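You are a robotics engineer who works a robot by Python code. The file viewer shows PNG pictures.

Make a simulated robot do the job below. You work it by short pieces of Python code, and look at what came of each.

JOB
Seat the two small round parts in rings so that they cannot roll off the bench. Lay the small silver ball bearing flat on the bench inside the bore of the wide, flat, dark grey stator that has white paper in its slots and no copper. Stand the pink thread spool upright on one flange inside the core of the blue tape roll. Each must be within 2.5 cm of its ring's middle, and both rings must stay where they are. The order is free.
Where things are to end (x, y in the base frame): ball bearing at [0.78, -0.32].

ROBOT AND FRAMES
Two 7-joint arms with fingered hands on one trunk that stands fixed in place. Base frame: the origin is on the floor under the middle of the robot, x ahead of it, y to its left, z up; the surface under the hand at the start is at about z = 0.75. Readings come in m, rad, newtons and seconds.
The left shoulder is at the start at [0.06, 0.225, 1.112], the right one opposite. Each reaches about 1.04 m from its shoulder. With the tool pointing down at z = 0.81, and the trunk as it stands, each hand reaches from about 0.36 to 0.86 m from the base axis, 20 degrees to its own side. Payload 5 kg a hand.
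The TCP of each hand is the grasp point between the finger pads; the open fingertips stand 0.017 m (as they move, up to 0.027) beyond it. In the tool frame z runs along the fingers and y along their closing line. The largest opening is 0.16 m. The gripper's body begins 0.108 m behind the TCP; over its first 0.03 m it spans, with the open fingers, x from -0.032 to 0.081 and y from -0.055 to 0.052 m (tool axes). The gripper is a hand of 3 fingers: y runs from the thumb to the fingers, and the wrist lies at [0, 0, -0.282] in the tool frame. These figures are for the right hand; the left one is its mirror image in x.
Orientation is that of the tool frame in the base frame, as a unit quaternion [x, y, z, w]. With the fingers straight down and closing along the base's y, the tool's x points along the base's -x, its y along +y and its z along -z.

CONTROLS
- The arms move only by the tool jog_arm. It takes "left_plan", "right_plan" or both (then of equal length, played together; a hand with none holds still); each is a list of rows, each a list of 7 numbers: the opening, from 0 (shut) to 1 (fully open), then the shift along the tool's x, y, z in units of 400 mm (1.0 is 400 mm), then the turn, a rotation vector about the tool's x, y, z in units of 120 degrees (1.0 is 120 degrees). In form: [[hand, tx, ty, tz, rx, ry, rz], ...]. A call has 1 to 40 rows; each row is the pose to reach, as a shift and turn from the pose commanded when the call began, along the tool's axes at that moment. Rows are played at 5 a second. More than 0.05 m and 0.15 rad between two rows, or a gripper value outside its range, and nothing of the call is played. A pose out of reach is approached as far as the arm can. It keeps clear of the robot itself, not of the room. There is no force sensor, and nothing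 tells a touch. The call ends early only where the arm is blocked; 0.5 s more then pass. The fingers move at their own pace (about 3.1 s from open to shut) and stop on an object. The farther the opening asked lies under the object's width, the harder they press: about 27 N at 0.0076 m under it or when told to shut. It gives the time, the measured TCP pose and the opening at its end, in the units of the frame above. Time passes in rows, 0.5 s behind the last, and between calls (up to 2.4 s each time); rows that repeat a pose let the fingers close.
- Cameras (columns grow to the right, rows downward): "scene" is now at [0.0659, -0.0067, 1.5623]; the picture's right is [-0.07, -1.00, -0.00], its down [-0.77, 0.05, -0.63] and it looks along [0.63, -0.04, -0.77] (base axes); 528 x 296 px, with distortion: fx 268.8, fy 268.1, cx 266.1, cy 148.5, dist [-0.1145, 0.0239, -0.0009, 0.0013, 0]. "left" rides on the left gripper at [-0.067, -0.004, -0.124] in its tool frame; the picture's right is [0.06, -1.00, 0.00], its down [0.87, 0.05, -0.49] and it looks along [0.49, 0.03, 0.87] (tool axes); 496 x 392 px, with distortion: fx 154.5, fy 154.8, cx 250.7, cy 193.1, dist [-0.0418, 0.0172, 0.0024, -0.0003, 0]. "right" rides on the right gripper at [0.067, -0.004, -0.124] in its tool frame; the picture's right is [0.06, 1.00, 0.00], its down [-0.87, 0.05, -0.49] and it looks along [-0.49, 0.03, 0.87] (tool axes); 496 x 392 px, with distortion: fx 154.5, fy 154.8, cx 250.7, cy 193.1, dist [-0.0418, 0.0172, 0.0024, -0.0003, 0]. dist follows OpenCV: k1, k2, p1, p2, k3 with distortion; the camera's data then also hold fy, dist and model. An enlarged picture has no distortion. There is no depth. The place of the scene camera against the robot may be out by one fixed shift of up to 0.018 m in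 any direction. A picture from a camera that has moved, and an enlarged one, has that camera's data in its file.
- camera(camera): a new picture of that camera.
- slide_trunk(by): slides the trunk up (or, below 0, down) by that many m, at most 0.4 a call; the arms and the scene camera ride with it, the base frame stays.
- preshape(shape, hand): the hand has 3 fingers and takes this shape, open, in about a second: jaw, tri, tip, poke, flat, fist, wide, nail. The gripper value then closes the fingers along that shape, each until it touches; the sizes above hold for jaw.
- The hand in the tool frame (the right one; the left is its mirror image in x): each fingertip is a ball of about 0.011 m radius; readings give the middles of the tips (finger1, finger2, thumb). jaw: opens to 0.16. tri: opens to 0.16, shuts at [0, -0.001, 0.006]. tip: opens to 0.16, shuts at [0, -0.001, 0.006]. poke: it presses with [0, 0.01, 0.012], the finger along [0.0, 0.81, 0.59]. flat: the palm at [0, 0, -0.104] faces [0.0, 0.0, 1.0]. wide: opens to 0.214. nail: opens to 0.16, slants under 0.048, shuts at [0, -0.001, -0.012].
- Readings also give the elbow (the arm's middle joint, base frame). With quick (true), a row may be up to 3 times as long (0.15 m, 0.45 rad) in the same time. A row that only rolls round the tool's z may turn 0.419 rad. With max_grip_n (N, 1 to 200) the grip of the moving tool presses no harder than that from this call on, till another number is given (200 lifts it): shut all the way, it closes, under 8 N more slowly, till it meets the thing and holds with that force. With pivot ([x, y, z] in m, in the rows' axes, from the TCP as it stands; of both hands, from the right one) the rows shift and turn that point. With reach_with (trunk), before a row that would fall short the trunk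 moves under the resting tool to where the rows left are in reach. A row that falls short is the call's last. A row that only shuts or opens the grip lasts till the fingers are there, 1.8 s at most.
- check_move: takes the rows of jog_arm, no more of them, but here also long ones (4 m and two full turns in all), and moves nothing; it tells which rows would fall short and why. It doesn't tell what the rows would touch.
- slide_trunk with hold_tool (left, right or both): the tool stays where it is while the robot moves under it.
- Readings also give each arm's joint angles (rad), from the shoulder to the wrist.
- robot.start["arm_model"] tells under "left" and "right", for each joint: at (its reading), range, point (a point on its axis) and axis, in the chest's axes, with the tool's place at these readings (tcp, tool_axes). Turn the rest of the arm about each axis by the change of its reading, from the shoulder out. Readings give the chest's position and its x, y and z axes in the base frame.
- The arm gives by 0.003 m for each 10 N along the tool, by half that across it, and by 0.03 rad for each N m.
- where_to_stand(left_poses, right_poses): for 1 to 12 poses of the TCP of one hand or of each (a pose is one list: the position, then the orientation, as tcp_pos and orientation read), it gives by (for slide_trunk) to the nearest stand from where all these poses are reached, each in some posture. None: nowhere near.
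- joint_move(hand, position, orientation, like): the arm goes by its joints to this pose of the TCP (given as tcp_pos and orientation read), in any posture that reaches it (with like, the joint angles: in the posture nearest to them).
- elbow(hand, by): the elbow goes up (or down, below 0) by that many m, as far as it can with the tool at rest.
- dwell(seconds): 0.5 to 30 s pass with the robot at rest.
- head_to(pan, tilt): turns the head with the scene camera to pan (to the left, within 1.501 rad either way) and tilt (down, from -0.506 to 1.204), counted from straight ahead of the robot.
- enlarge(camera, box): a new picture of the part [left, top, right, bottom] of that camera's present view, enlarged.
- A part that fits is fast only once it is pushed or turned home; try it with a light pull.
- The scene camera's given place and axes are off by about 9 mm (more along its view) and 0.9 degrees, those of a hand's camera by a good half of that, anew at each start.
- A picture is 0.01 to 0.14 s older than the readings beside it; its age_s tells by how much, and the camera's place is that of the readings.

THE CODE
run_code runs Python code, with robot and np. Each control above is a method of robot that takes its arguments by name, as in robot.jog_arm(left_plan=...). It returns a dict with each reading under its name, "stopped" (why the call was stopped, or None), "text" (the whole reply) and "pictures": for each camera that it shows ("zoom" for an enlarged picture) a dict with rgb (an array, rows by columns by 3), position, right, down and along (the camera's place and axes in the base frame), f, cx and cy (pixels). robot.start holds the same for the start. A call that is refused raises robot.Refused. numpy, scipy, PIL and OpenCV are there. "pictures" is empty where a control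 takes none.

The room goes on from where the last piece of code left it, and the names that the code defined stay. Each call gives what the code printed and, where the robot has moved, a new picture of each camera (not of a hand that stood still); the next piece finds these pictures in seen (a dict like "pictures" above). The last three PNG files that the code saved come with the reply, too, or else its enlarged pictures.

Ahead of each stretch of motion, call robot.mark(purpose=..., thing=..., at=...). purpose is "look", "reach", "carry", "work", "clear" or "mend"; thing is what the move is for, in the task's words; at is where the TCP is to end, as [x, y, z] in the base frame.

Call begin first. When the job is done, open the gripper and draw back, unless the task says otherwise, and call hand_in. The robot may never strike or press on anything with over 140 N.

Request:
begin()

```text
The code runs in /workdir/runs/start0.
time_s: 0.0
left_tcp_pos: [0.6767, 0.1241, 1.0401]
left_orientation: [0.0, 1.0, 0.0, 0.001]
left_gripper_width: 0.16
left_shape: jaw
left_fingertips: [[-0.0154, 0.0911, 0.0059], [0.0154, 0.0904, 0.0061], [-0.0003, -0.0918, 0.0052]]
left_joint angles: [-0.346, 0.745, -0.145, 1.246, -0.686, 1.482, 1.47]
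left_elbow: [0.3449, 0.224, 1.3994]
right_tcp_pos: [0.6381, -0.4169, 0.9623]
right_orientation: [0.0, 1.0, 0.0, 0.001]
right_gripper_width: 0.1598
right_shape: jaw
right_fingertips: [[0.0145, 0.0903, 0.0075], [-0.0149, 0.0897, 0.0067], [0.0003, -0.0916, 0.0046]]
right_joint angles: [0.183, 0.6, -0.072, 1.426, -0.689, 1.243, -1.991]
right_elbow: [0.3123, -0.3819, 1.3858]
trunk travel left (down, up): [-0.5, 0.09]
chest position: [-0.0002, -0.0, 1.1118]
chest axes: [[1.0, 0.0, -0.0001], [0.0, 1.0, 0.0001], [0.0001, -0.0001, 1.0]]
head pan, tilt: [-0.068, 0.885]
at 0 s; pictures: scene, right, left
```

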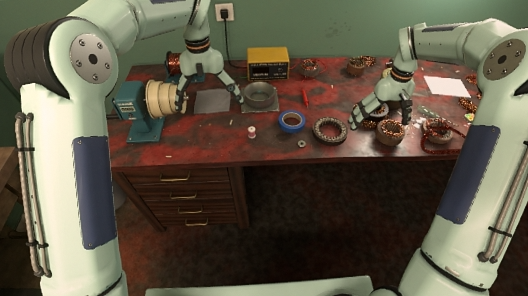

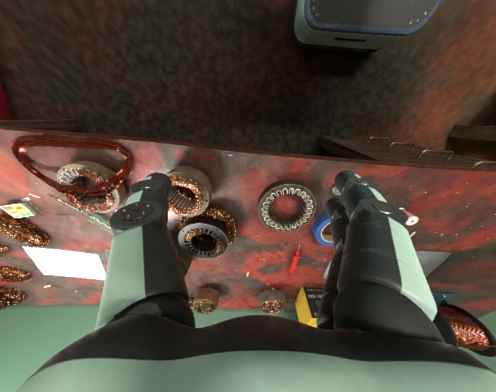

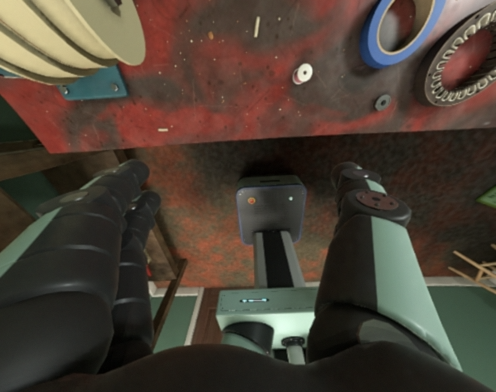

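```python
import numpy as np, cv2
from PIL import Image
print(robot.start.keys())
for k,v in robot.start['pictures'].items():
    print(k,{a:(b if a!='rgb' else b.shape) for a,b in v.items()})
print(robot.start['arm_model'])
z1=robot.enlarge(camera='scene',box=[235,95,365,168])
print(z1['text'])
print({a:(b if a!='rgb' else b.shape) for a,b in z1['pictures']['zoom'].items()})
z2=robot.enlarge(camera='left',box=[280,0,496,130])
z3=robot.enlarge(camera='right',box=[240,160,440,270])
```

```text
dict_keys(['stopped', 'text', 'time_s', 'left_tcp_pos', 'left_orientation', 'left_gripper_width', 'left_shape', 'left_fingertips', 'left_joint angles', 'left_elbow', 'right_tcp_pos', 'right_orientation', 'right_gripper_width', 'right_shape', 'right_fingertips', 'right_joint angles', 'right_elbow', 'trunk travel left (down, up)', 'chest position', 'chest axes', 'head pan, tilt', 'pictures', 'arm_model'])
scene {'position': array([ 0.0659, -0.0067,  1.5623]), 'right': array([-6.870e-02, -9.976e-01, -1.000e-04]), 'down': array([-0.7717,  0.0532, -0.6337]), 'along': array([ 0.6323, -0.0435, -0.7735]), 'f': 268.8, 'cx': 266.1, 'cy': 148.5, 'fy': 268.1, 'dist': array([-0.1145,  0.0239, -0.0009,  0.0013,  0.    ]), 'model': 'radial', 'age_s': 0.114, 'rgb': (296, 528, 3)}
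right {'position': array([ 0.5709, -0.4208,  1.0868]), 'right': array([-6.110e-02,  9.981e-01, -4.000e-04]), 'down': array([0.8684, 0.0534, 0.493 ]), 'along': array([ 0.4921,  0.0297, -0.87  ]), 'f': 154.5, 'cx': 250.7, 'cy': 193.1, 'fy': 154.8, 'dist': array([-0.0418,  0.0172,  0.0024, -0.0003,  0.    ]), 'model': 'radial', 'age_s': 0.095, 'rgb': (392, 496, 3)}
left {'position': array([0.7431, 0.1195, 1.1655]), 'right': array([-0.0625, -0.9981, -0.0012]), 'down': array([-0.8696,  0.0539,  0.4908]), 'along': array([-0.4899,  0.0318, -0.8712]), 'f': 154.5, 'cx': 250.7, 'cy': 193.1, 'fy': 154.8, 'dist': array([-0.0418,  0.0172,  0.0024, -0.0003,  0.    ]), 'model': 'radial', 'age_s': 0.093, 'rgb': (392, 496, 3)}
{'left': {'at': [-0.34558, 0.74491, -0.14451, 1.24669, -0.68522, 1.48248, 1.46904], 'range': [[-2.25147, 2.25147], [-1.46608, 2.05949], [-2.56563, 2.56563], [0.03491, 2.56563], [-2.86234, 2.86234], [-2.86234, 2.86234], [-3.00197, 3.00197]], 'point': [[0.0599, 0.1663, -0.1604], [0.0599, 0.2249, 0.0001], [0.1367, 0.2293, 0.0928], [0.3446, 0.2266, 0.2861], [0.4606, 0.1975, 0.2861], [0.6764, 0.1242, 0.2101], [0.6764, 0.1242, 0.1401]], 'axis': [[-0.0001, 0.343, 0.9394], [0.3387, 0.8838, -0.3227], [-0.6377, -0.0365, -0.7694], [0.2356, 0.9418, -0.2399], [-0.8983, 0.3053, 0.3161], [-0.0881, 0.8615, 0.5002], [-0.0002, 0.0, 1.0]], 'slides': [False, False, False, False, False, False, False], 'tcp': [0.6764, 0.1242, -0.0716], 'tool_axes': [[-1.0, 0.0001, -0.0002], [0.0001, 1.0, 0.0], [0.0002, 0.0, -1.0]]}, 'right': {'at': [0.18326, 0.60004, -0.07086, 1.42593, -0.68975, 1.24302, -1.99194], 'range': [[-2.25147, 2.25147], [-1.46608, 2.05949], [-2.56563, 2.56563], [0.03491, 2.56563], [-2.86234, 2.86234], [-2.86234, 2.86234], [-3.00197, 3.00197]], 'point': [[0.0599, -0.1662, -0.1603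], [0.0599, -0.2247, 0.0001], [0.1268, -0.2705, 0.0893], [0.3139, -0.3777, 0.2738], [0.429, -0.3999, 0.2502], [0.6376, -0.4162, 0.1322], [0.6377, -0.4162, 0.0622]], 'axis': [[0.0001, 0.3428, -0.9394], [0.1821, 0.9237, 0.3371], [0.5552, -0.3796, 0.7401], [0.2391, 0.9251, 0.2951], [0.8684, -0.0678, -0.4912], [0.3547, 0.7899, -0.5002], [0.0004, -0.0002, -1.0]], 'slides': [False, False, False, False, False, False, False], 'tcp': [0.6377, -0.4163, -0.1495], 'tool_axes': [[-1.0, 0.0007, -0.0004], [0.0007, 1.0, -0.0002], [0.0004, -0.0002, -1.0]]}}
3.97 times; it has an f, cx and cy of its own
{'position': array([ 0.0659, -0.0067,  1.5623]), 'right': array([-6.870e-02, -9.976e-01, -1.000e-04]), 'down': array([-0.7717,  0.0532, -0.6337]), 'along': array([ 0.6323, -0.0435, -0.7735]), 'f': 1067.4, 'cx': 126.2, 'cy': 217.0, 'age_s': 0.114, 'rgb': (296, 528, 3)}
at 0 s; pictures: 002_zoom.png, 003_zoom.png, 004_zoom.png
```

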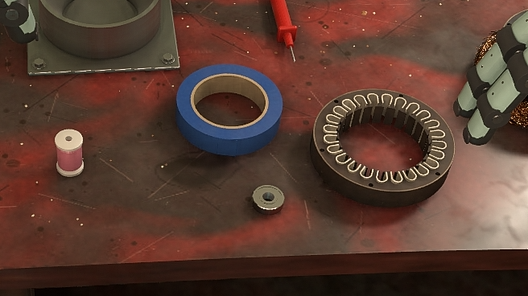

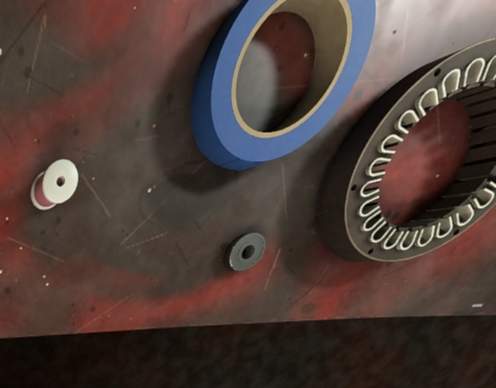

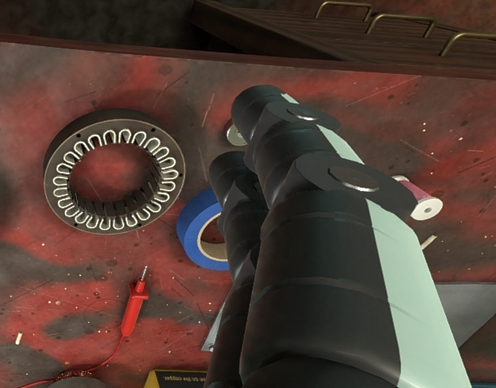

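```python
z4=robot.enlarge(camera='scene',box=[280,125,324,155])
z5=robot.enlarge(camera='left',box=[350,75,415,127])
z6=robot.enlarge(camera='scene',box=[330,50,480,160])
```

```text
at 0 s; pictures: 005_zoom.png, 006_zoom.png, 007_zoom.png
```

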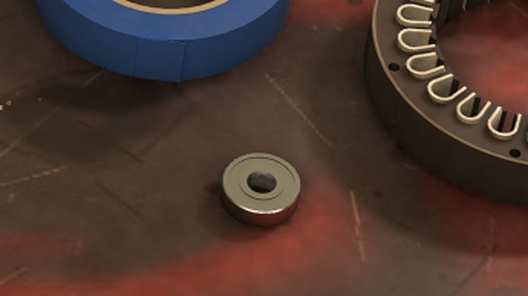

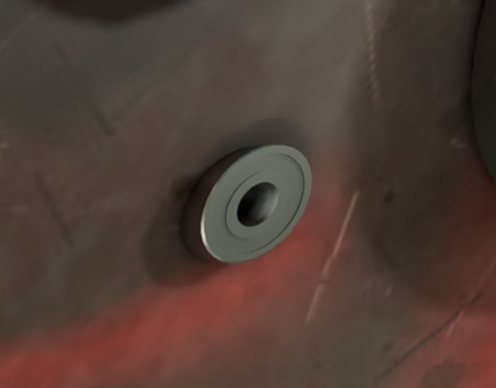

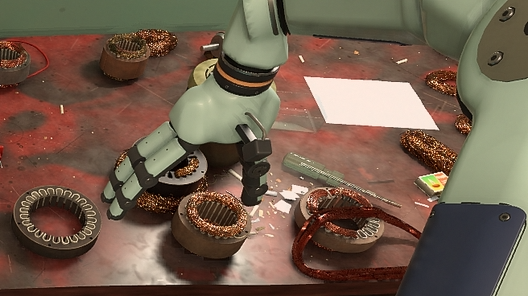

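```python
z7=robot.enlarge(camera='scene',box=[230,118,274,148])
z8=robot.enlarge(camera='left',box=[270,48,335,100])
z9=robot.enlarge(camera='scene',box=[100,45,330,175])
```

```text
at 0 s; pictures: 008_zoom.png, 009_zoom.png, 010_zoom.png
```

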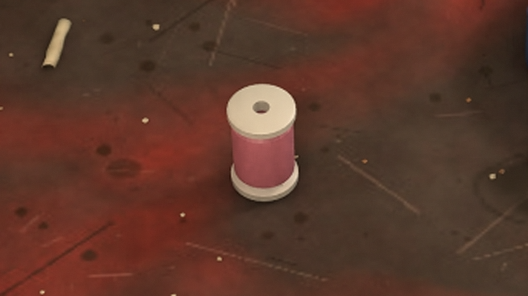

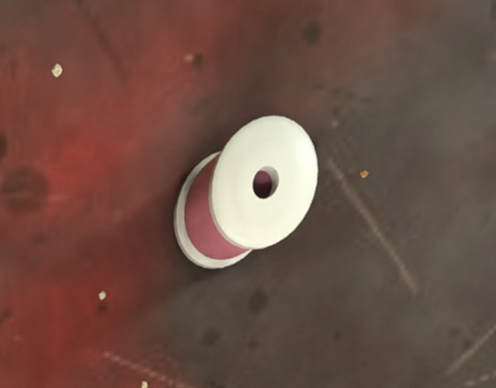

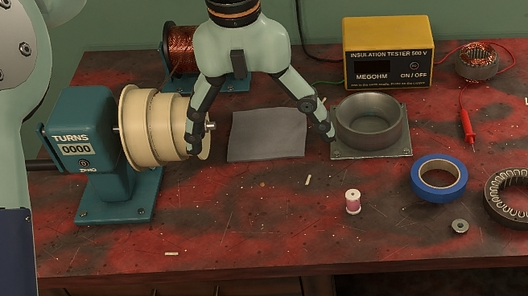

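```python
def P(z): return z['pictures']['zoom']
def ray(c,u,v):
    if 'dist' in c and c['dist'] is not None:
        K=np.array([[c['f'],0,c['cx']],[0,c.get('fy',c['f']),c['cy']],[0,0,1]])
        p=cv2.undistortPointsIter(np.array([[[u,v]]],float),K,np.array(c['dist']),None,None,(3,100,1e-10))[0,0]
    else: p=[(u-c['cx'])/c['f'],(v-c['cy'])/c['f']]
    d=c['right']*p[0]+c['down']*p[1]+c['along']
    return np.array(c['position']),d/np.linalg.norm(d)
def onz(c,u,v,z):
    o,d=ray(c,u,v); return o+d*(z-o[2])/d[2]
def tri(*rs):
    A=np.zeros((3,3));b=np.zeros(3)
    for o,d in rs:
        M=np.eye(3)-np.outer(d,d);A+=M;b+=M@o
    p=np.linalg.solve(A,b)
    return p,[round(float(np.linalg.norm(np.cross(p-o,d))),4) for o,d in rs]
def proj(c,p):
    q=np.array(p)-c['position']; x=q@c['right']/(q@c['along']); y=q@c['down']/(q@c['along'])
    if 'dist' in c:
        k1,k2,p1,p2,k3=c['dist'];r2=x*x+y*y;s=1+k1*r2+k2*r2*r2
        x,y=x*s+2*p1*x*y+p2*(r2+2*x*x),y*s+p1*(r2+2*y*y)+2*p2*x*y
    return np.array([c['cx']+c['f']*x,c['cy']+c.get('fy',c['f'])*y])
np.set_printoptions(precision=4,suppress=True)
print('bearing top',tri(ray(P(z4),262,181),ray(P(z5),257,204)))
print('spool top',tri(ray(P(z7),261,107),ray(P(z8),265,182),ray(P(z3),428,208)))
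print('spool top',tri(ray(P(z7),261,107),ray(P(z8),265,182)))
print('stator',tri(ray(P(z1),385,136),ray(P(z3),116,178)))
print('tape',tri(ray(P(z1),230,100),ray(P(z2),290,55)))
for z in (0.75,0.76,0.77,0.78,0.79):
    print(z,onz(P(z4),262,181,z),onz(P(z5),257,204,z),onz(P(z1),385,136,z),onz(P(z3),116,178,z))
za=robot.enlarge(camera='scene',box=[308,110,354,148])
zb=robot.enlarge(camera='right',box=[250,175,325,237])
zc=robot.enlarge(camera='scene',box=[272,106,314,138])
```

```text
bearing top (array([ 0.7376, -0.192 ,  0.7576]), [0.003, 0.003])
spool top (array([0.7976, 0.0046, 0.7887]), [0.0062, 0.0041, 0.0043])
spool top (array([0.8001, 0.0042, 0.7888]), [0.0047, 0.0047])
stator (array([ 0.7836, -0.3173,  0.7838]), [0.0044, 0.0044])
tape (array([ 0.871 , -0.1715,  0.7621]), [0.002, 0.002])
0.75 [ 0.7467 -0.1963  0.75  ] [ 0.7362 -0.1944  0.75  ] [ 0.8208 -0.3308  0.75  ] [ 0.8015 -0.308   0.75  ]
0.76 [ 0.7383 -0.194   0.76  ] [ 0.7364 -0.1868  0.76  ] [ 0.8115 -0.3268  0.76  ] [ 0.7947 -0.3114  0.76  ]
0.77 [ 0.73   -0.1916  0.77  ] [ 0.7365 -0.1793  0.77  ] [ 0.8022 -0.3228  0.77  ] [ 0.7878 -0.3147  0.77  ]
0.78 [ 0.7216 -0.1893  0.78  ] [ 0.7367 -0.1717  0.78  ] [ 0.793  -0.3188  0.78  ] [ 0.781  -0.3181  0.78  ]
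0.79 [ 0.7132 -0.187   0.79  ] [ 0.7369 -0.1642  0.79  ] [ 0.7837 -0.3148  0.79  ] [ 0.7741 -0.3214  0.79  ]
at 0 s; pictures: 011_zoom.png, 012_zoom.png, 013_zoom.png
```

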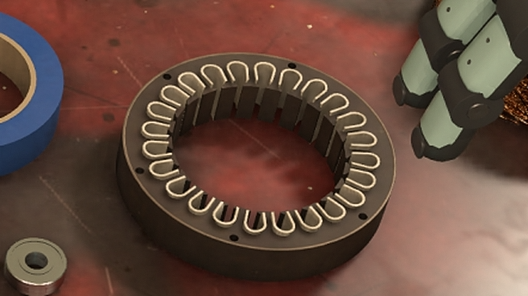

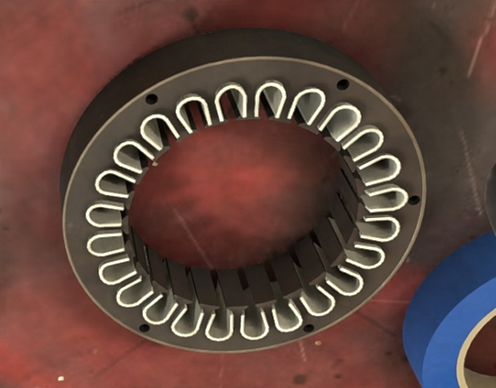

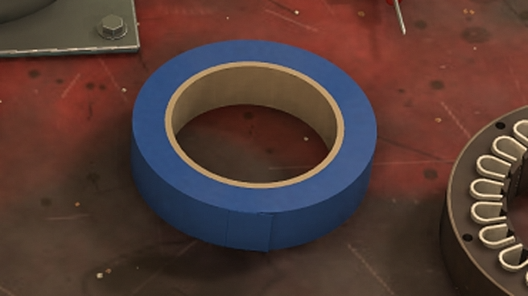

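```python
zd=robot.enlarge(camera='left',box=[355,0,450,75])
ze=robot.enlarge(camera='left',box=[396,20,496,115])
zf=robot.enlarge(camera='right',box=[395,200,435,232])
for z in (z4,z5,z7,z8,za,zb,zc,zd,ze): print(P(z)['f'],P(z)['cx'],P(z)['cy'],P(z)['rgb'].shape)
```

```text
2633.8 -89.6 231.9 (296, 528, 3)
1104.2 -719.1 871.6 (388, 496, 3)
2633.8 402.8 300.7 (296, 528, 3)
1086.0 -126.9 1053.5 (388, 496, 3)
2059.8 -238.1 299.7 (296, 528, 3)
959.3 16.7 113.6 (388, 496, 3)
2458.7 16.5 392.0 (296, 528, 3)
775.2 -524.4 989.4 (388, 496, 3)
611.4 -524.8 697.0 (388, 496, 3)
at 0 s; pictures: 014_zoom.png, 015_zoom.png, 016_zoom.png
```

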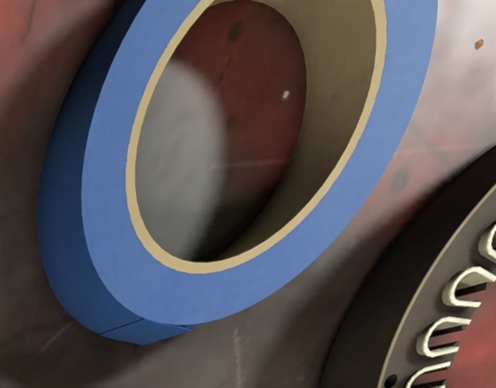

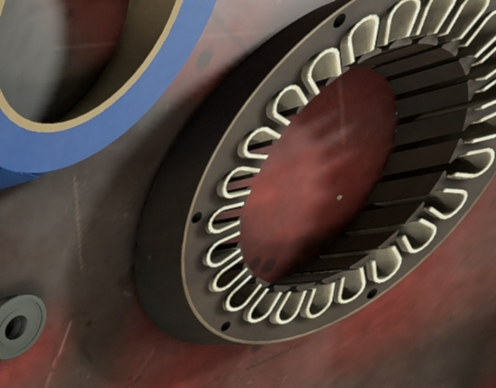

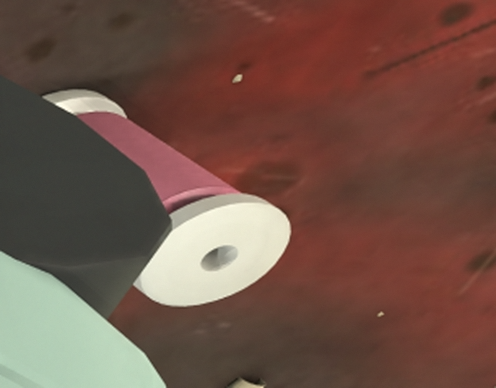

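```python
from scipy.optimize import least_squares
from scipy.spatial.transform import Rotation as R
camof={'z1':'s','z2':'l','z3':'r','z4':'s','z5':'l','z7':'s','z8':'l','za':'s','zb':'r','zc':'s','zd':'l','ze':'l','zf':'r'}
Z={k:P(globals()[k]) for k in camof}
obs={'h1':[('za',362,216),('zb',152,99),('ze',372,293)],
'h2':[('za',234,238),('zb',343,85),('ze',226,326)],
'h3':[('za',139,170),('zb',414,200),('ze',197,217)],
'h4':[('za',167,77),('zb',309,328),('ze',339,20)],
'h5':[('za',291,66),('zb',144,328)],
'bear':[('z4',262,181),('z5',257,204)],
'spool':[('z7',261,107),('z8',265,182),('zf',219,258)],
'bA':[('z7',145,120),('z8',57,70),('zf',380,314)],
'bB':[('z7',182,215),('z8',102,295),('zf',237,78)],
'bC':[('z7',365,161),('z8',364,174)],
'bD':[('z7',219,258),('z8',144,385)],
'bE':[('zc',306,138),('zd',286,95)]}
names=list(obs)
def adj(c,d):
    c=dict(c); r=R.from_rotvec(d[3:6])
    c['position']=c['position']+d[:3]
    for k in('right','down','along'): c[k]=r.apply(c[k])
    return c
x0=np.concatenate([np.zeros(18)]+[tri(*[ray(Z[k],u,v) for k,u,v in obs[n]])[0] for n in names])
ci={'s':0,'l':6,'r':12}
def res(x):
    r=[]
    for c,(sp,sr) in {'s':(0.007,0.009),'l':(0.003,0.005),'r':(0.003,0.005)}.items():
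        d=x[ci[c]:ci[c]+6]; r+=list(d[:3]/sp)+list(d[3:]/sr)
    pts=x[18:].reshape(-1,3)
    for n,p in zip(names,pts):
        for k,u,v in obs[n]:
            c=adj(Z[k],x[ci[camof[k]]:ci[camof[k]]+6]); r+=list((proj(c,p)-[u,v])/1.5)
    hz=pts[:5,2]; r+=list((hz-hz.mean())/0.0003)
    bz=pts[7:,2]; r+=list((bz-bz.mean())/0.0005)
    return np.array(r)
s=least_squares(res,x0,x_scale=0.01); print(s.cost)
print(s.x[:18].reshape(3,6))
for n,p in zip(names,s.x[18:].reshape(-1,3)): print(n,p)
cov=np.linalg.inv(s.jac.T@s.jac); print(np.sqrt(np.diag(cov))[18:].reshape(-1,3)[[0,5,6,7]])
D={c:s.x[i:i+6] for c,i in ci.items()}
ZA={k:adj(Z[k],D[camof[k]]) for k in Z}
```

```text
1144.2243905580988
[[-0.0074 -0.0142 -0.0028  0.0065 -0.0043  0.0097]
 [-0.0063 -0.0127 -0.009  -0.0109  0.0055  0.0028]
 [ 0.0077  0.0153  0.0095 -0.0264  0.0307 -0.0144]]
h1 [ 0.7337 -0.3579  0.7847]
h2 [ 0.7234 -0.2904  0.7846]
h3 [ 0.7711 -0.2523  0.7844]
h4 [ 0.8372 -0.2794  0.7841]
h5 [ 0.8406 -0.3475  0.7844]
bear [ 0.729  -0.1943  0.7669]
spool [ 0.791  -0.0047  0.7906]
bA [0.8155 0.0529 0.7745]
bB [0.7717 0.0265 0.7529]
bC [ 0.7927 -0.0422  0.7622]
bD [0.7445 0.0179 0.7622]
bE [ 0.8586 -0.1943  0.7623]
[[0.0027 0.0027 0.0038]
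 [0.0026 0.0024 0.0039]
 [0.0027 0.0025 0.0037]
 [0.0029 0.0027 0.004 ]]
at 0 s; pictures: none, as the robot has not moved
```

```python
for n in names:
    print(n,tri(*[ray(Z[k],u,v) for k,u,v in obs[n]]),[ (k,onz(Z[k],u,v,0.75 if n[0]=='b' and n!='bear' else 0.783)[:2]) for k,u,v in obs[n]])
```

```text
h1 (array([ 0.7406, -0.36  ,  0.775 ]), [0.0023, 0.0023, 0.0006]) [('za', array([ 0.7367, -0.3572])), ('zb', array([ 0.7337, -0.3621])), ('ze', array([ 0.7409, -0.3494]))]
h2 (array([ 0.73  , -0.2909,  0.7753]), [0.0025, 0.002, 0.0011]) [('za', array([ 0.7266, -0.2894])), ('zb', array([ 0.7238, -0.2946])), ('ze', array([ 0.7304, -0.2813]))]
h3 (array([ 0.7798, -0.2513,  0.7748]), [0.0029, 0.0025, 0.0012]) [('za', array([ 0.7758, -0.2505])), ('zb', array([ 0.7714, -0.256 ])), ('ze', array([ 0.7793, -0.242 ]))]
h4 (array([ 0.8486, -0.279 ,  0.774 ]), [0.0024, 0.0025, 0.0012]) [('za', array([ 0.8421, -0.278 ])), ('zb', array([ 0.8378, -0.2826])), ('ze', array([ 0.847 , -0.2689]))]
h5 (array([ 0.8505, -0.3491,  0.7759]), [0.0017, 0.0017]) [('za', array([ 0.8458, -0.3463])), ('zb', array([ 0.842 , -0.3512]))]
bear (array([ 0.7376, -0.192 ,  0.7576]), [0.003, 0.003]) [('z4', array([ 0.7191, -0.1886])), ('z5', array([ 0.7368, -0.1695]))]
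spool (array([0.7981, 0.0046, 0.7892]), [0.0057, 0.0042, 0.003]) [('z7', array([0.8086, 0.0001])), ('z8', array([0.7991, 0.0072])), ('zf', array([0.7992, 0.0125]))]
bA (array([0.8196, 0.0585, 0.7757]), [0.012, 0.0103, 0.0071]) [('z7', array([0.8359, 0.0495])), ('z8', array([0.8337, 0.0608])), ('zf', array([0.8385, 0.1088]))]
bB (array([0.7795, 0.0398, 0.7464]), [0.0063, 0.005, 0.003]) [('z7', array([0.7814, 0.0347])), ('z8', array([0.7788, 0.0455])), ('zf', array([0.7739, 0.0331]))]
bC (array([ 0.8065, -0.038 ,  0.7461]), [0.0046, 0.0046]) [('z7', array([ 0.8061, -0.0418])), ('z8', array([ 0.804 , -0.0321]))]
bD (array([0.7552, 0.0253, 0.7494]), [0.0055, 0.0055]) [('z7', array([0.7573, 0.0202])), ('z8', array([0.7537, 0.0309]))]
bE (array([ 0.8756, -0.1969,  0.7451]), [0.0025, 0.0025]) [('zc', array([ 0.8735, -0.1977])), ('zd', array([ 0.8725, -0.1906]))]
at 0 s; pictures: none, as the robot has not moved
```

```python
obs['bA']=obs['bA'][:2]
x0=np.concatenate([np.zeros(18)]+[tri(*[ray(Z[k],u,v) for k,u,v in obs[n]])[0] for n in names])
s=least_squares(res,x0,x_scale=0.01); print(s.cost)
print(s.x[:18].reshape(3,6))
for n,p in zip(names,s.x[18:].reshape(-1,3)): print(n,p)
cov=np.linalg.inv(s.jac.T@s.jac); print(np.sqrt(np.diag(cov))[18:].reshape(-1,3)[[0,5,6,7]])
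D={c:s.x[i:i+6] for c,i in ci.items()}
ZA={k:adj(Z[k],D[camof[k]]) for k in Z}
def circ(c,pts,z):
    q=np.array([onz(c,u,v,z)[:2] for u,v in pts])
    f=least_squares(lambda x:np.linalg.norm(q-x[:2],axis=1)-x[2],[*q.mean(0),0.03]); return f.x,np.abs(f.fun).max()
pts=s.x[18:].reshape(-1,3); zb0=pts[7:,2].mean(); zs=pts[:5,2].mean()
print('bench',zb0,'stator top',zs)
print('stator outer',circ(ZA['zb'],[(64,220),(250,56),(426,190),(220,352),(113,115),(380,290)],zs))
print('stator bore top',circ(ZA['zb'],[(127,215),(250,118),(363,205),(230,302)],zs))
print('bearing',circ(ZA['z5'],[(202,226),(275,145),(312,178),(228,263)],pts[5,2]),circ(ZA['z4'],[(223,181),(262,153),(300,183),(262,210)],pts[5,2]))
print('spool',circ(ZA['z8'],[(212,195),(275,116),(317,168),(250,248)],pts[6,2]),circ(ZA['z7'],[(227,109),(261,84),(296,109),(261,134)],pts[6,2]))
for z in (0.765,0.77,0.775,0.78):
    print(z,'tape in',circ(ZA['zc'],[(172,122),(255,66),(337,128),(255,183)],z),circ(ZA['zd'],[(135,180),(195,262),(375,30),(300,205),(185,30)],z),'out',circ(ZA['zc'],[(132,122),(255,40),(377,130),(255,213)],z))
```

```text
6.098671187909557
[[-0.0084  0.0055  0.0096 -0.0011  0.0021  0.0037]
 [-0.0003 -0.0033 -0.0032 -0.0005 -0.0004 -0.0006]
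 [ 0.0018  0.0023  0.0015  0.0045 -0.0014  0.0002]]
h1 [ 0.7403 -0.3566  0.7771]
h2 [ 0.73   -0.2875  0.7771]
h3 [ 0.7793 -0.2477  0.7772]
h4 [ 0.8473 -0.2752  0.7771]
h5 [ 0.8514 -0.3453  0.7771]
bear [ 0.7361 -0.1886  0.7593]
spool [0.7969 0.0075 0.7928]
bA [0.8329 0.0576 0.7499]
bB [0.7784 0.0424 0.7498]
bC [ 0.8034 -0.0346  0.7499]
bD [0.7535 0.0279 0.75  ]
bE [ 0.8713 -0.1918  0.7501]
[[0.0027 0.0027 0.0038]
 [0.0027 0.0024 0.0039]
 [0.0027 0.0025 0.0037]
 [0.003  0.0027 0.004 ]]
bench 0.7499499063975824 stator top 0.7771278322752467
stator outer (array([ 0.7915, -0.3134,  0.0717]), np.float64(0.0003596218395957862))
stator bore top (array([ 0.7903, -0.3132,  0.0457]), np.float64(0.0010275648889846306))
bearing (array([ 0.7357, -0.1886,  0.0158]), np.float64(6.444895858034178e-05)) (array([ 0.7364, -0.1887,  0.0154]), np.float64(0.00018999508314417567))
spool (array([0.7967, 0.0076, 0.014 ]), np.float64(8.506621907083955e-05)) (array([0.7958, 0.0073, 0.014 ]), np.float64(3.5040723556908904e-05))
0.765 tape in (array([ 0.8684, -0.1658,  0.0385]), np.float64(0.00016255915514498676)) (array([ 0.8621, -0.1703,  0.0388]), np.float64(0.0007604917653296281)) out (array([ 0.868 , -0.1657,  0.0569]), np.float64(0.00010226160491790676))
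0.77 tape in (array([ 0.8633, -0.1648,  0.0382]), np.float64(0.00016155179580959467)) (array([ 0.8606, -0.1667,  0.0383]), np.float64(0.0007509207625863365)) out (array([ 0.863 , -0.1647,  0.0566]), np.float64(0.00010162790208113198))
0.775 tape in (array([ 0.8583, -0.1638,  0.038 ]), np.float64(0.000160544436396709)) (array([ 0.8591, -0.1631,  0.0378]), np.float64(0.0007413497599855837)) out (array([ 0.858 , -0.1637,  0.0562]), np.float64(0.00010099419927540876))
0.78 tape in (array([ 0.8533, -0.1627,  0.0377]), np.float64(0.00015953707698143638)) (array([ 0.8576, -0.1595,  0.0373]), np.float64(0.0007317787572968457)) out (array([ 0.853 , -0.1627,  0.0559]), np.float64(0.00010036049643997319))
at 0 s; pictures: none, as the robot has not moved
```

```python
g1=robot.enlarge(camera='scene',box=[165,35,265,120])
g2=robot.enlarge(camera='scene',box=[340,55,430,135])
Rdown=R.from_quat([0,1,0,0])
def tool(yaw,lean,leandir=0):
    # yaw about the vertical, then lean the fingers by lean degrees towards azimuth leandir
    a=np.radians(leandir); ax=np.array([np.sin(a),-np.cos(a),0])
    return R.from_rotvec(ax*np.radians(lean))*R.from_euler('z',yaw,degrees=True)*Rdown
print(tool(0,15).as_matrix())
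for nm,p in {'bear':[0.736,-0.189,0.767],'stator':[0.79,-0.314,0.767],'spool':[0.7965,0.0075,0.785],'tape':[0.859,-0.1635,0.785],'tapeup':[0.859,-0.1635,0.83]}.items():
    for lean in (0,5,10,15,20):
        r=robot.where_to_stand(right_poses=[p+list(tool(0,lean).as_quat())])
        print(nm,lean,r['text'])
```

```text
[[-0.9659  0.      0.2588]
 [ 0.      1.      0.    ]
 [-0.2588  0.     -0.9659]]
bear 0 by: 0.0
bear 5 by: 0.0
bear 10 by: 0.0
bear 15 by: 0.0
bear 20 by: 0.0
stator 0 by: None
stator 5 by: 0.0
stator 10 by: 0.0
stator 15 by: 0.0
stator 20 by: 0.0
spool 0 by: None
spool 5 by: None
spool 10 by: None
spool 15 by: -0.1
spool 20 by: -0.1
tape 0 by: None
tape 5 by: None
tape 10 by: None
tape 15 by: None
tape 20 by: 0.0
tapeup 0 by: None
tapeup 5 by: None
tapeup 10 by: None
tapeup 15 by: None
tapeup 20 by: 0.0
at 0 s; pictures: scene, 017_zoom.png, 018_zoom.png
```

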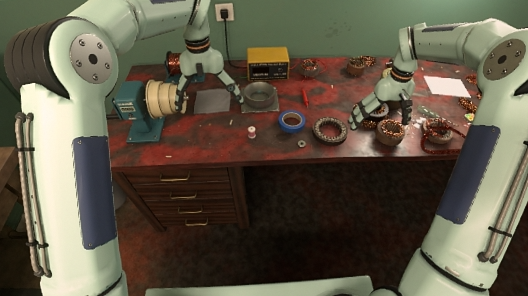

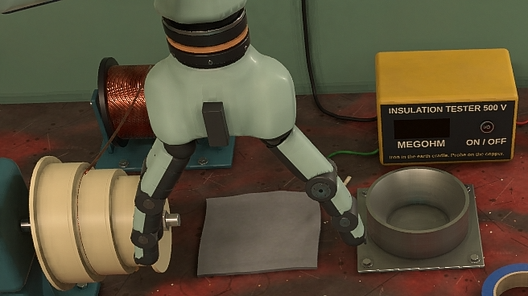

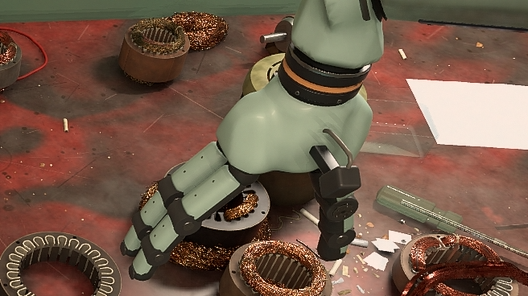

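```python
AM=robot.start['arm_model']['right']
q0=np.array(AM['at']); rng=np.array(AM['range'])
def fk(q,chest=np.array([0,0,1.1118])):
    Rr=R.identity(); t=np.zeros(3); P_=[]
    for i in range(7):
        p=np.array(AM['point'][i]); a=np.array(AM['axis'][i]); a=a/np.linalg.norm(a)
        P_.append(Rr.apply(p)+t+chest)
        r=R.from_rotvec(a*(q[i]-q0[i]))
        t=t+Rr.apply(p-r.apply(p)); Rr=Rr*r
    return Rr.apply(AM['tcp'])+t+chest, Rr*R.from_matrix(np.array(AM['tool_axes']).T), P_
for q4 in (0.035,0.1,0.2,0.3,0.5,0.7,0.9):
    q=q0.copy();q[3]=q4; p,r,PP=fk(q); print(q4,np.linalg.norm(PP[5]-PP[1]))
state=robot.start
cmd={'p':np.array(state['right_tcp_pos']),'R':R.from_quat(state['right_orientation'])}
def row(g,p,r,base=None):
    b=base or cmd
    t=b['R'].inv().apply(np.array(p)-b['p'])/0.4
    w=(b['R'].inv()*r).as_rotvec()/np.radians(120)
    return [float(g)]+[float(v) for v in t]+[float(v) for v in w]
for nm,p,ls in [('bear',[0.736,-0.189,0.767],(0,)),('stator',[0.79,-0.314,0.767],(0,3)),('spool',[0.7965,0.0075,0.785],(5,10,15,20)),('tape',[0.859,-0.1635,0.785],(8,10,12,15,20))]:
    for lean in ls:
        r=robot.check_move(right_plan=[row(1,p,tool(0,lean))])
        print(nm,lean,r['text'])
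```

```text
0.035 0.7561622241911635
0.1 0.757867455073914
0.2 0.7589338697528257
0.3 0.7581109767194453
0.5 0.7508103694168727
0.7 0.7360394878698473
0.9 0.7139478710736313
bear 0 every row is in reach
right fingertips at the last pose, as now bent (base frame): [[0.721, -0.099, 0.76], [0.751, -0.099, 0.76], [0.736, -0.281, 0.762]]
stator 0 every row is in reach
right fingertips at the last pose, as now bent (base frame): [[0.775, -0.224, 0.76], [0.805, -0.224, 0.76], [0.789, -0.406, 0.762]]
stator 3 every row is in reach
right fingertips at the last pose, as now bent (base frame): [[0.775, -0.224, 0.759], [0.805, -0.224, 0.76], [0.79, -0.406, 0.762]]
spool 5 every row is in reach
right fingertips at the last pose, as now bent (base frame): [[0.782, 0.098, 0.776], [0.812, 0.098, 0.779], [0.797, -0.084, 0.78]]
spool 10 every row is in reach
right fingertips at the last pose, as now bent (base frame): [[0.783, 0.098, 0.775], [0.812, 0.098, 0.78], [0.797, -0.084, 0.78]]
spool 15 right hand would fall short: row 1 (row 1: the arm would meet the other arm; short by 0.025 m and 0.017 rad; the last pose is in reach with the trunk moved by -0.05 m; with reach_with the robot looks for a place from which the rows are in reach)
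right fingertips at the last pose, as now bent (base frame): [[0.784, 0.098, 0.774], [0.813, 0.098, 0.782], [0.797, -0.084, 0.78]]
spool 20 right hand would fall short: row 1 (row 1: the arm would meet the other arm; short by 0.036 m and 0.017 rad; the last pose is in reach with the trunk moved by -0.1 m; with reach_with the robot looks for a place from which the rows are in reach)
right fingertips at the last pose, as now bent (base frame): [[0.785, 0.098, 0.773], [0.813, 0.098, 0.783], [0.798, -0.084, 0.78]]
tape 8 right hand would fall short: row 1 (row 1: the arm is stretched; short by 0.007 m and 0.0 rad; no clear posture reaches the last pose from here; it does with the tool turned by [0.0, -0.262, 0.0] rad about the base axes; with reach_with the robot looks for a place from which the rows are in reach)
right fingertips at the last pose, as now bent (base frame): [[0.845, -0.073, 0.776], [0.874, -0.073, 0.78], [0.859, -0.255, 0.78]]
tape 10 every row is in reach
right fingertips at the last pose, as now bent (base frame): [[0.845, -0.073, 0.775], [0.875, -0.073, 0.78], [0.859, -0.255, 0.78]]
tape 12 every row is in reach
right fingertips at the last pose, as now bent (base frame): [[0.845, -0.073, 0.775], [0.875, -0.073, 0.781], [0.86, -0.255, 0.78]]
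tape 15 every row is in reach
right fingertips at the last pose, as now bent (base frame): [[0.846, -0.073, 0.774], [0.875, -0.073, 0.782], [0.86, -0.255, 0.78]]
tape 20 every row is in reach
right fingertips at the last pose, as now bent (base frame): [[0.847, -0.073, 0.773], [0.875, -0.073, 0.783], [0.86, -0.255, 0.78]]
at 0 s; pictures: scene
```

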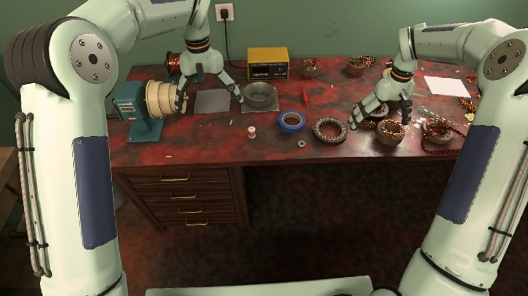

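```python
from scipy.spatial.transform import Slerp
cmd={'p':np.array(state['right_tcp_pos']),'R':R.from_quat(state['right_orientation']),'g':1.0}
def ease(n):
    t=np.arange(1,n+1)/n
    return 0.5*t+0.5*(0.5-0.5*np.cos(np.pi*t)) if False else 0.5-0.5*np.cos(np.pi*t)
def bez(ps,t):
    ps=[np.array(p,float) for p in ps]
    while len(ps)>1: ps=[a+(b-a)*t for a,b in zip(ps[:-1],ps[1:])]
    return ps[0]
def seg(ps,r0,r1,g0,g1,n,gfrac=1.0,rfrac=1.0):
    # rows along a Bezier curve, eased by arc length
    tt=np.linspace(0,1,400); Q=np.array([bez(ps,t) for t in tt]); L=np.r_[0,np.cumsum(np.linalg.norm(np.diff(Q,axis=0),axis=1))]
    sl=Slerp([0,1],R.concatenate([r0,r1])); out=[]
    for i,e in enumerate(ease(n)):
        t=np.interp(e*L[-1],L,tt) if L[-1]>1e-6 else e
        out.append((g0+(g1-g0)*min(1,(i+1)/n/gfrac),bez(ps,t),sl(min(1,e/rfrac))))
    return out
def show(r):
    global state
    state=r
    for k in ('stopped','time_s','right_tcp_pos','right_orientation','right_gripper_width','right_fingertips','right_joint angles','chest position'): print(k,r.get(k))
def play(poses,left=None,**kw):
    rows=[row(*p) for p in poses]
    if left is not None: kw['left_plan']=left
    r=robot.jog_arm(right_plan=rows,**kw)
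    cmd['g'],cmd['p'],cmd['R']=poses[-1][0],np.array(poses[-1][1]),poses[-1][2]
    show(r); print('cmd',cmd['p'],cmd['R'].as_quat()); return r
hov=np.array([0.736,-0.1905,0.815])
pl=seg([cmd['p'],[0.715,-0.235,0.93],hov],cmd['R'],Rdown,1.0,0.28,13,gfrac=0.85)
print(robot.check_move(right_plan=[row(*p) for p in pl])['text'])
robot.mark(purpose='reach',thing='ball bearing',at=[0.736,-0.1905,0.768])
r=play(pl)
h1=robot.enlarge(camera='scene',box=[255,70,345,160])
h2=robot.enlarge(camera='left',box=[330,20,496,150])
h3=robot.enlarge(camera='right',box=[170,130,330,260])
```

```text
every row is in reach
right fingertips at the last pose, as now bent (base frame): [[0.721, -0.1, 0.808], [0.751, -0.1, 0.808], [0.736, -0.282, 0.81]]
stopped None
time_s 3.1
right_tcp_pos [0.735, -0.19, 0.8141]
right_orientation [0.0, 1.0, 0.0, 0.001]
right_gripper_width 0.0457
right_fingertips [[0.0147, 0.0313, 0.006], [-0.0155, 0.0318, 0.0064], [0.0003, -0.0351, 0.0049]]
right_joint angles [-0.061, 1.075, -0.042, 1.15, -0.693, 1.134, -1.611]
chest position [-0.0001, 0.0001, 1.1118]
cmd [ 0.736  -0.1905  0.815 ] [0. 1. 0. 0.]
at 3 s; pictures: scene, right, 060_zoom.png, 061_zoom.png, 062_zoom.png
```

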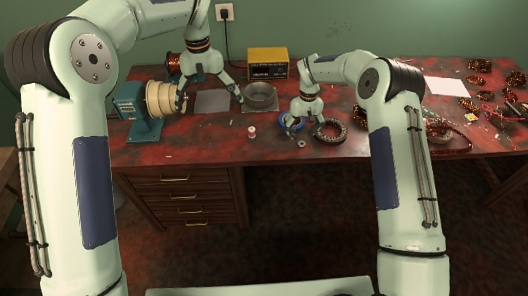

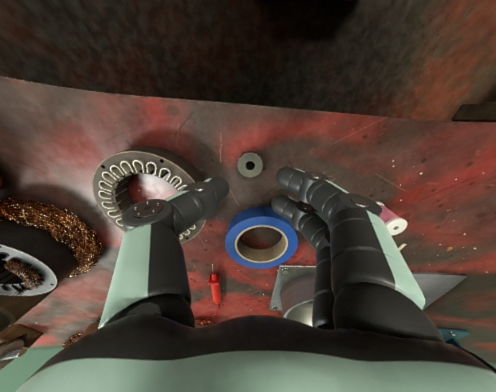

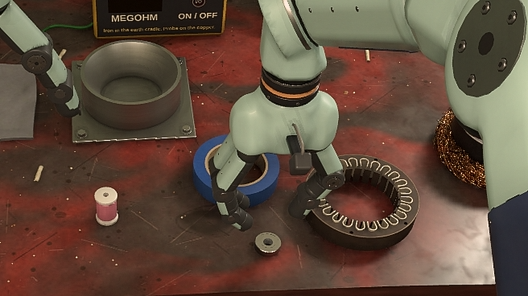

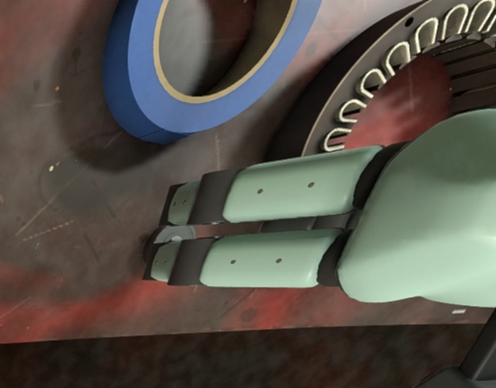

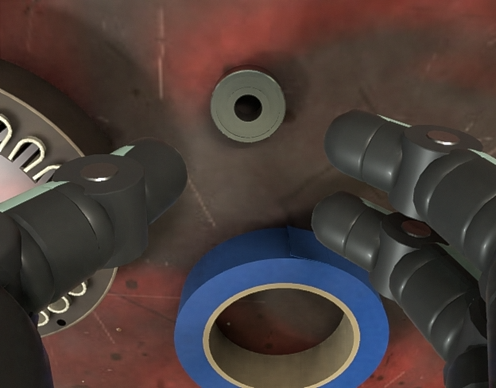

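```python
h4=robot.enlarge(camera='scene',box=[282,108,322,146])
h5=robot.enlarge(camera='right',box=[95,140,245,260])
h6=robot.enlarge(camera='right',box=[260,140,410,260])
S1=dict(seen)
for z in (h1,h2,h3,h4,h5,h6): print({k:v for k,v in P(z).items() if k!='rgb'})
```

```text
{'position': array([ 0.0659, -0.0066,  1.5623]), 'right': array([-0.0688, -0.9976,  0.    ]), 'down': array([-0.7717,  0.0532, -0.6337]), 'along': array([ 0.6322, -0.0436, -0.7736]), 'f': 867.2, 'cx': 152.5, 'cy': 258.3, 'age_s': 0.11}
{'position': array([0.7433, 0.1194, 1.1653]), 'right': array([-0.0625, -0.9981, -0.0012]), 'down': array([-0.8696,  0.0539,  0.4909]), 'along': array([-0.4899,  0.0318, -0.8712]), 'f': 444.8, 'cx': -219.8, 'cy': 513.8, 'age_s': 0.123}
{'position': array([ 0.6684, -0.1938,  0.9382]), 'right': array([-0.0623,  0.9981,  0.0012]), 'down': array([0.87  , 0.0538, 0.4901]), 'along': array([ 0.4892,  0.0317, -0.8716]), 'f': 454.6, 'cx': 249.9, 'cy': 189.1, 'age_s': 0.125}
{'position': array([ 0.0659, -0.0066,  1.5623]), 'right': array([-0.0688, -0.9976,  0.    ]), 'down': array([-0.7717,  0.0532, -0.6337]), 'along': array([ 0.6322, -0.0436, -0.7736]), 'f': 2075.0, 'cx': -14.6, 'cy': 315.6, 'age_s': 0.11}
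{'position': array([ 0.6684, -0.1938,  0.9382]), 'right': array([-0.0623,  0.9981,  0.0012]), 'down': array([0.87  , 0.0538, 0.4901]), 'along': array([ 0.4892,  0.0317, -0.8716]), 'f': 488.1, 'cx': 509.5, 'cy': 173.4, 'age_s': 0.125}
{'position': array([ 0.6684, -0.1938,  0.9382]), 'right': array([-0.0623,  0.9981,  0.0012]), 'down': array([0.87  , 0.0538, 0.4901]), 'along': array([ 0.4892,  0.0317, -0.8716]), 'f': 487.3, 'cx': -25.2, 'cy': 173.5, 'age_s': 0.125}
at 3 s; pictures: 064_zoom.png, 065_zoom.png, 066_zoom.png
```

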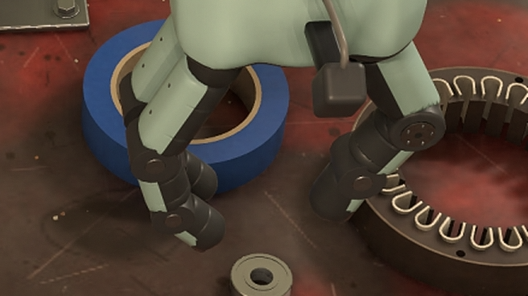

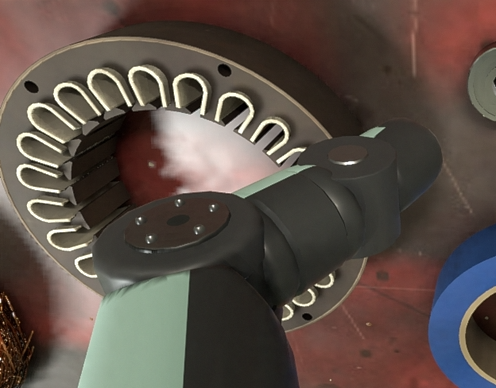

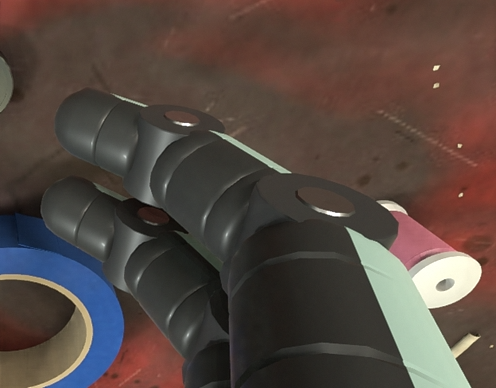

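```python
def adjr(c,Rt=None):
    Rt=Rt or R.from_quat(state['right_orientation'])
    M=Rt*Rdown.inv(); return adj(c,np.r_[M.apply(D['r'][:3]),M.apply(D['r'][3:])])
def adjs(c): return adj(c,D['s'])
def totool(p): return R.from_quat(state['right_orientation']).inv().apply(np.array(p)-state['right_tcp_pos'])
for n,(c,a,b) in {'tDIP':(h5,(347,154),(362,184)),'tPIP':(h5,(178,221),(420,133)),'fDIP':(h6,(182,117),(174,221)),'fPIP':(h6,(325,201),(155,167)),'ttip':(h5,(412,150),(333,200)),'ftip':(h6,(87,120),(205,230))}.items():
    p,e=tri(ray(adjr(P(c)),*a),ray(adjs(P(h4)),*b)); print(n,totool(p),e)
print('bearing',onz(adjr(P(h3)),248,106,0.7595),onz(P(h3),248,106,0.7595),tri(ray(adjr(P(h3)),248,106),ray(adjs(P(h4)),261,275)))
print(circ(adjr(P(h3)),[(211,107),(248,71),(285,106),(248,142)],0.7595))
print('spool',onz(adjr(P(h6)),444,285,0.7928))
print('holes',onz(adjr(P(h5)),31,87,0.7771),onz(adjr(P(h5)),224,70,0.7771),onz(adjr(P(h5)),287,313,0.7771))
print('tape',circ(adjr(P(h3)),[(210,345),(280,289),(354,345),(232,304),(335,308)],0.774))
Rt=R.from_quat(state['right_orientation'])
for t in state['right_fingertips']:
    p=Rt.apply(t)+state['right_tcp_pos']; print(t,proj(adjr(P(h3)),p),proj(P(h3),p),proj(adjs(P(h4)),p))
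```

```text
tDIP [ 0.0099 -0.0366 -0.0233] [0.0008, 0.0008]
tPIP [ 0.0061 -0.0612 -0.0504] [0.0021, 0.0021]
fDIP [ 0.0202  0.0539 -0.014 ] [0.0008, 0.0008]
fPIP [ 0.0201  0.0657 -0.052 ] [0.0011, 0.0011]
ttip [ 0.0039 -0.025  -0.0067] [0.0015, 0.0015]
ftip [0.0102 0.0359 0.0051] [0.0008, 0.0008]
bearing [ 0.7325 -0.1873  0.7595] [ 0.7298 -0.1905  0.7595] (array([ 0.7303, -0.187 ,  0.7665]), [0.0005, 0.0005])
(array([ 0.7333, -0.1873,  0.0153]), np.float64(1.004398058369882e-07))
spool [0.793  0.0053 0.7928]
holes [ 0.7374 -0.3521  0.7771] [ 0.7272 -0.2844  0.7771] [ 0.8405 -0.2812  0.7771]
tape (array([ 0.855 , -0.1628,  0.0373]), np.float64(0.0011725061788729133))
[0.0147, 0.0313, 0.006] [343.3984 126.0499] [352.7017 134.7653] [216.4971 239.05  ]
[-0.0155, 0.0318, 0.0064] [330.2331 208.5546] [338.6416 216.6976] [207.2548 194.1741]
[0.0003, -0.0351, 0.0049] [128.9775 158.0848] [137.6542 166.296 ] [345.9355 209.29  ]
at 3 s; pictures: none, as the robot has not moved
```

```python
for k,c in {'h3':'r','h4':'s','h5':'r','h6':'r'}.items(): camof[k]=c; Z[k]=P(globals()[k])
obs['bear']+=[('h3',248,106),('h4',261,275)]
obs['h1']+=[('h5',31,87)]; obs['h2']+=[('h5',224,70),('h4',460,255)]; obs['h4']+=[('h5',287,313)]
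obs['spool']+=[('h6',444,285)]
x0=s.x.copy()
s=least_squares(res,x0,x_scale=0.01); print(s.cost)
print(s.x[:18].reshape(3,6))
for n,p in zip(names,s.x[18:].reshape(-1,3)): print(n,p,[ (k,(proj(adj(Z[k],s.x[ci[camof[k]]:ci[camof[k]]+6]),p)-[u,v]).round(1)) for k,u,v in obs[n]])
D={c:s.x[i:i+6] for c,i in ci.items()}
def overlay(c,name,balls,circles=(),scale=2):
    im=cv2.resize(np.ascontiguousarray(c['rgb']),None,fx=scale,fy=scale,interpolation=cv2.INTER_CUBIC)
    for p,rad in balls:
        d=np.array(p)-c['position']; d/=np.linalg.norm(d); a=np.cross(d,[0.3,0.5,0.1]); a/=np.linalg.norm(a); b=np.cross(d,a)
        q=np.array([proj(c,p+rad*(a*np.cos(t)+b*np.sin(t))) for t in np.linspace(0,2*np.pi,40)])
        cv2.polylines(im,[((q+0.5)*scale).astype(np.int32)],True,(0,255,0),1)
    for p,rad in circles:
        q=np.array([proj(c,np.array(p)+rad*np.array([np.cos(t),np.sin(t),0])) for t in np.linspace(0,2*np.pi,60)])
        cv2.polylines(im,[((q+0.5)*scale).astype(np.int32)],True,(255,255,0),1)
    Image.fromarray(im).save(name)
def tips(): return [(R.from_quat(state['right_orientation']).apply(t)+state['right_tcp_pos'],0.011) for t in state['right_fingertips']]
overlay(adjr(P(h3)),'o1.png',tips()); overlay(adjs(P(h4)),'o2.png',tips())
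```

```text
59.64157072483668
[[-0.0051  0.0099  0.0067 -0.0063  0.0049  0.0023]
 [-0.0036 -0.0046 -0.0051 -0.0006 -0.0019  0.0016]
 [ 0.0046  0.0028  0.0039  0.0012  0.0112  0.0026]]
h1 [ 0.7396 -0.356   0.7759] [('za', array([-0.8, -0.2])), ('zb', array([1.6, 0.2])), ('ze', array([-0.6, -1.9])), ('h5', array([-2.3, -0.7]))]
h2 [ 0.7289 -0.2869  0.776 ] [('za', array([-1.1, -0.5])), ('zb', array([ 0.8, -0.8])), ('ze', array([-1.7, -1.8])), ('h5', array([-2.5, -0.9])), ('h4', array([-0.2, -2. ]))]
h3 [ 0.7776 -0.2478  0.7762] [('za', array([0.6, 0.4])), ('zb', array([-0.3, -0.3])), ('ze', array([-1.1, -1. ]))]
h4 [ 0.8443 -0.2772  0.7763] [('za', array([3.8, 0.7])), ('zb', array([-4.3, -2. ])), ('ze', array([2.8, 2.5])), ('h5', array([10.4,  2.7]))]
h5 [ 0.8499 -0.3453  0.776 ] [('za', array([ 0.7, -0.4])), ('zb', array([ 0.5, -0. ]))]
bear [ 0.7338 -0.1881  0.7598] [('z4', array([-1.6, -0.2])), ('z5', array([-0.1,  0.8])), ('h3', array([-1.9,  1. ])), ('h4', array([0. , 0.3]))]
spool [0.7943 0.0066 0.7918] [('z7', array([ 0.3, -0.2])), ('z8', array([-0.4,  0.4])), ('zf', array([0.5, 0.4])), ('h6', array([-1.3, -0.2]))]
bA [0.8301 0.0565 0.749 ] [('z7', array([-0.5, -0.2])), ('z8', array([0.4, 0.1]))]
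bB [0.7756 0.0414 0.7489] [('z7', array([0. , 0.2])), ('z8', array([0.2, 0.5])), ('zf', array([0.1, 0.7]))]
bC [ 0.8008 -0.0354  0.7491] [('z7', array([-0.3,  0.1])), ('z8', array([ 0.2, -0. ]))]
bD [0.751  0.0269 0.7492] [('z7', array([-0.4,  0.9])), ('z8', array([ 0.3, -0.4]))]
bE [ 0.869  -0.1922  0.7492] [('zc', array([0.2, 0.8])), ('zd', array([-0.1, -0.4]))]
at 3 s; pictures: o1.png, o2.png
```

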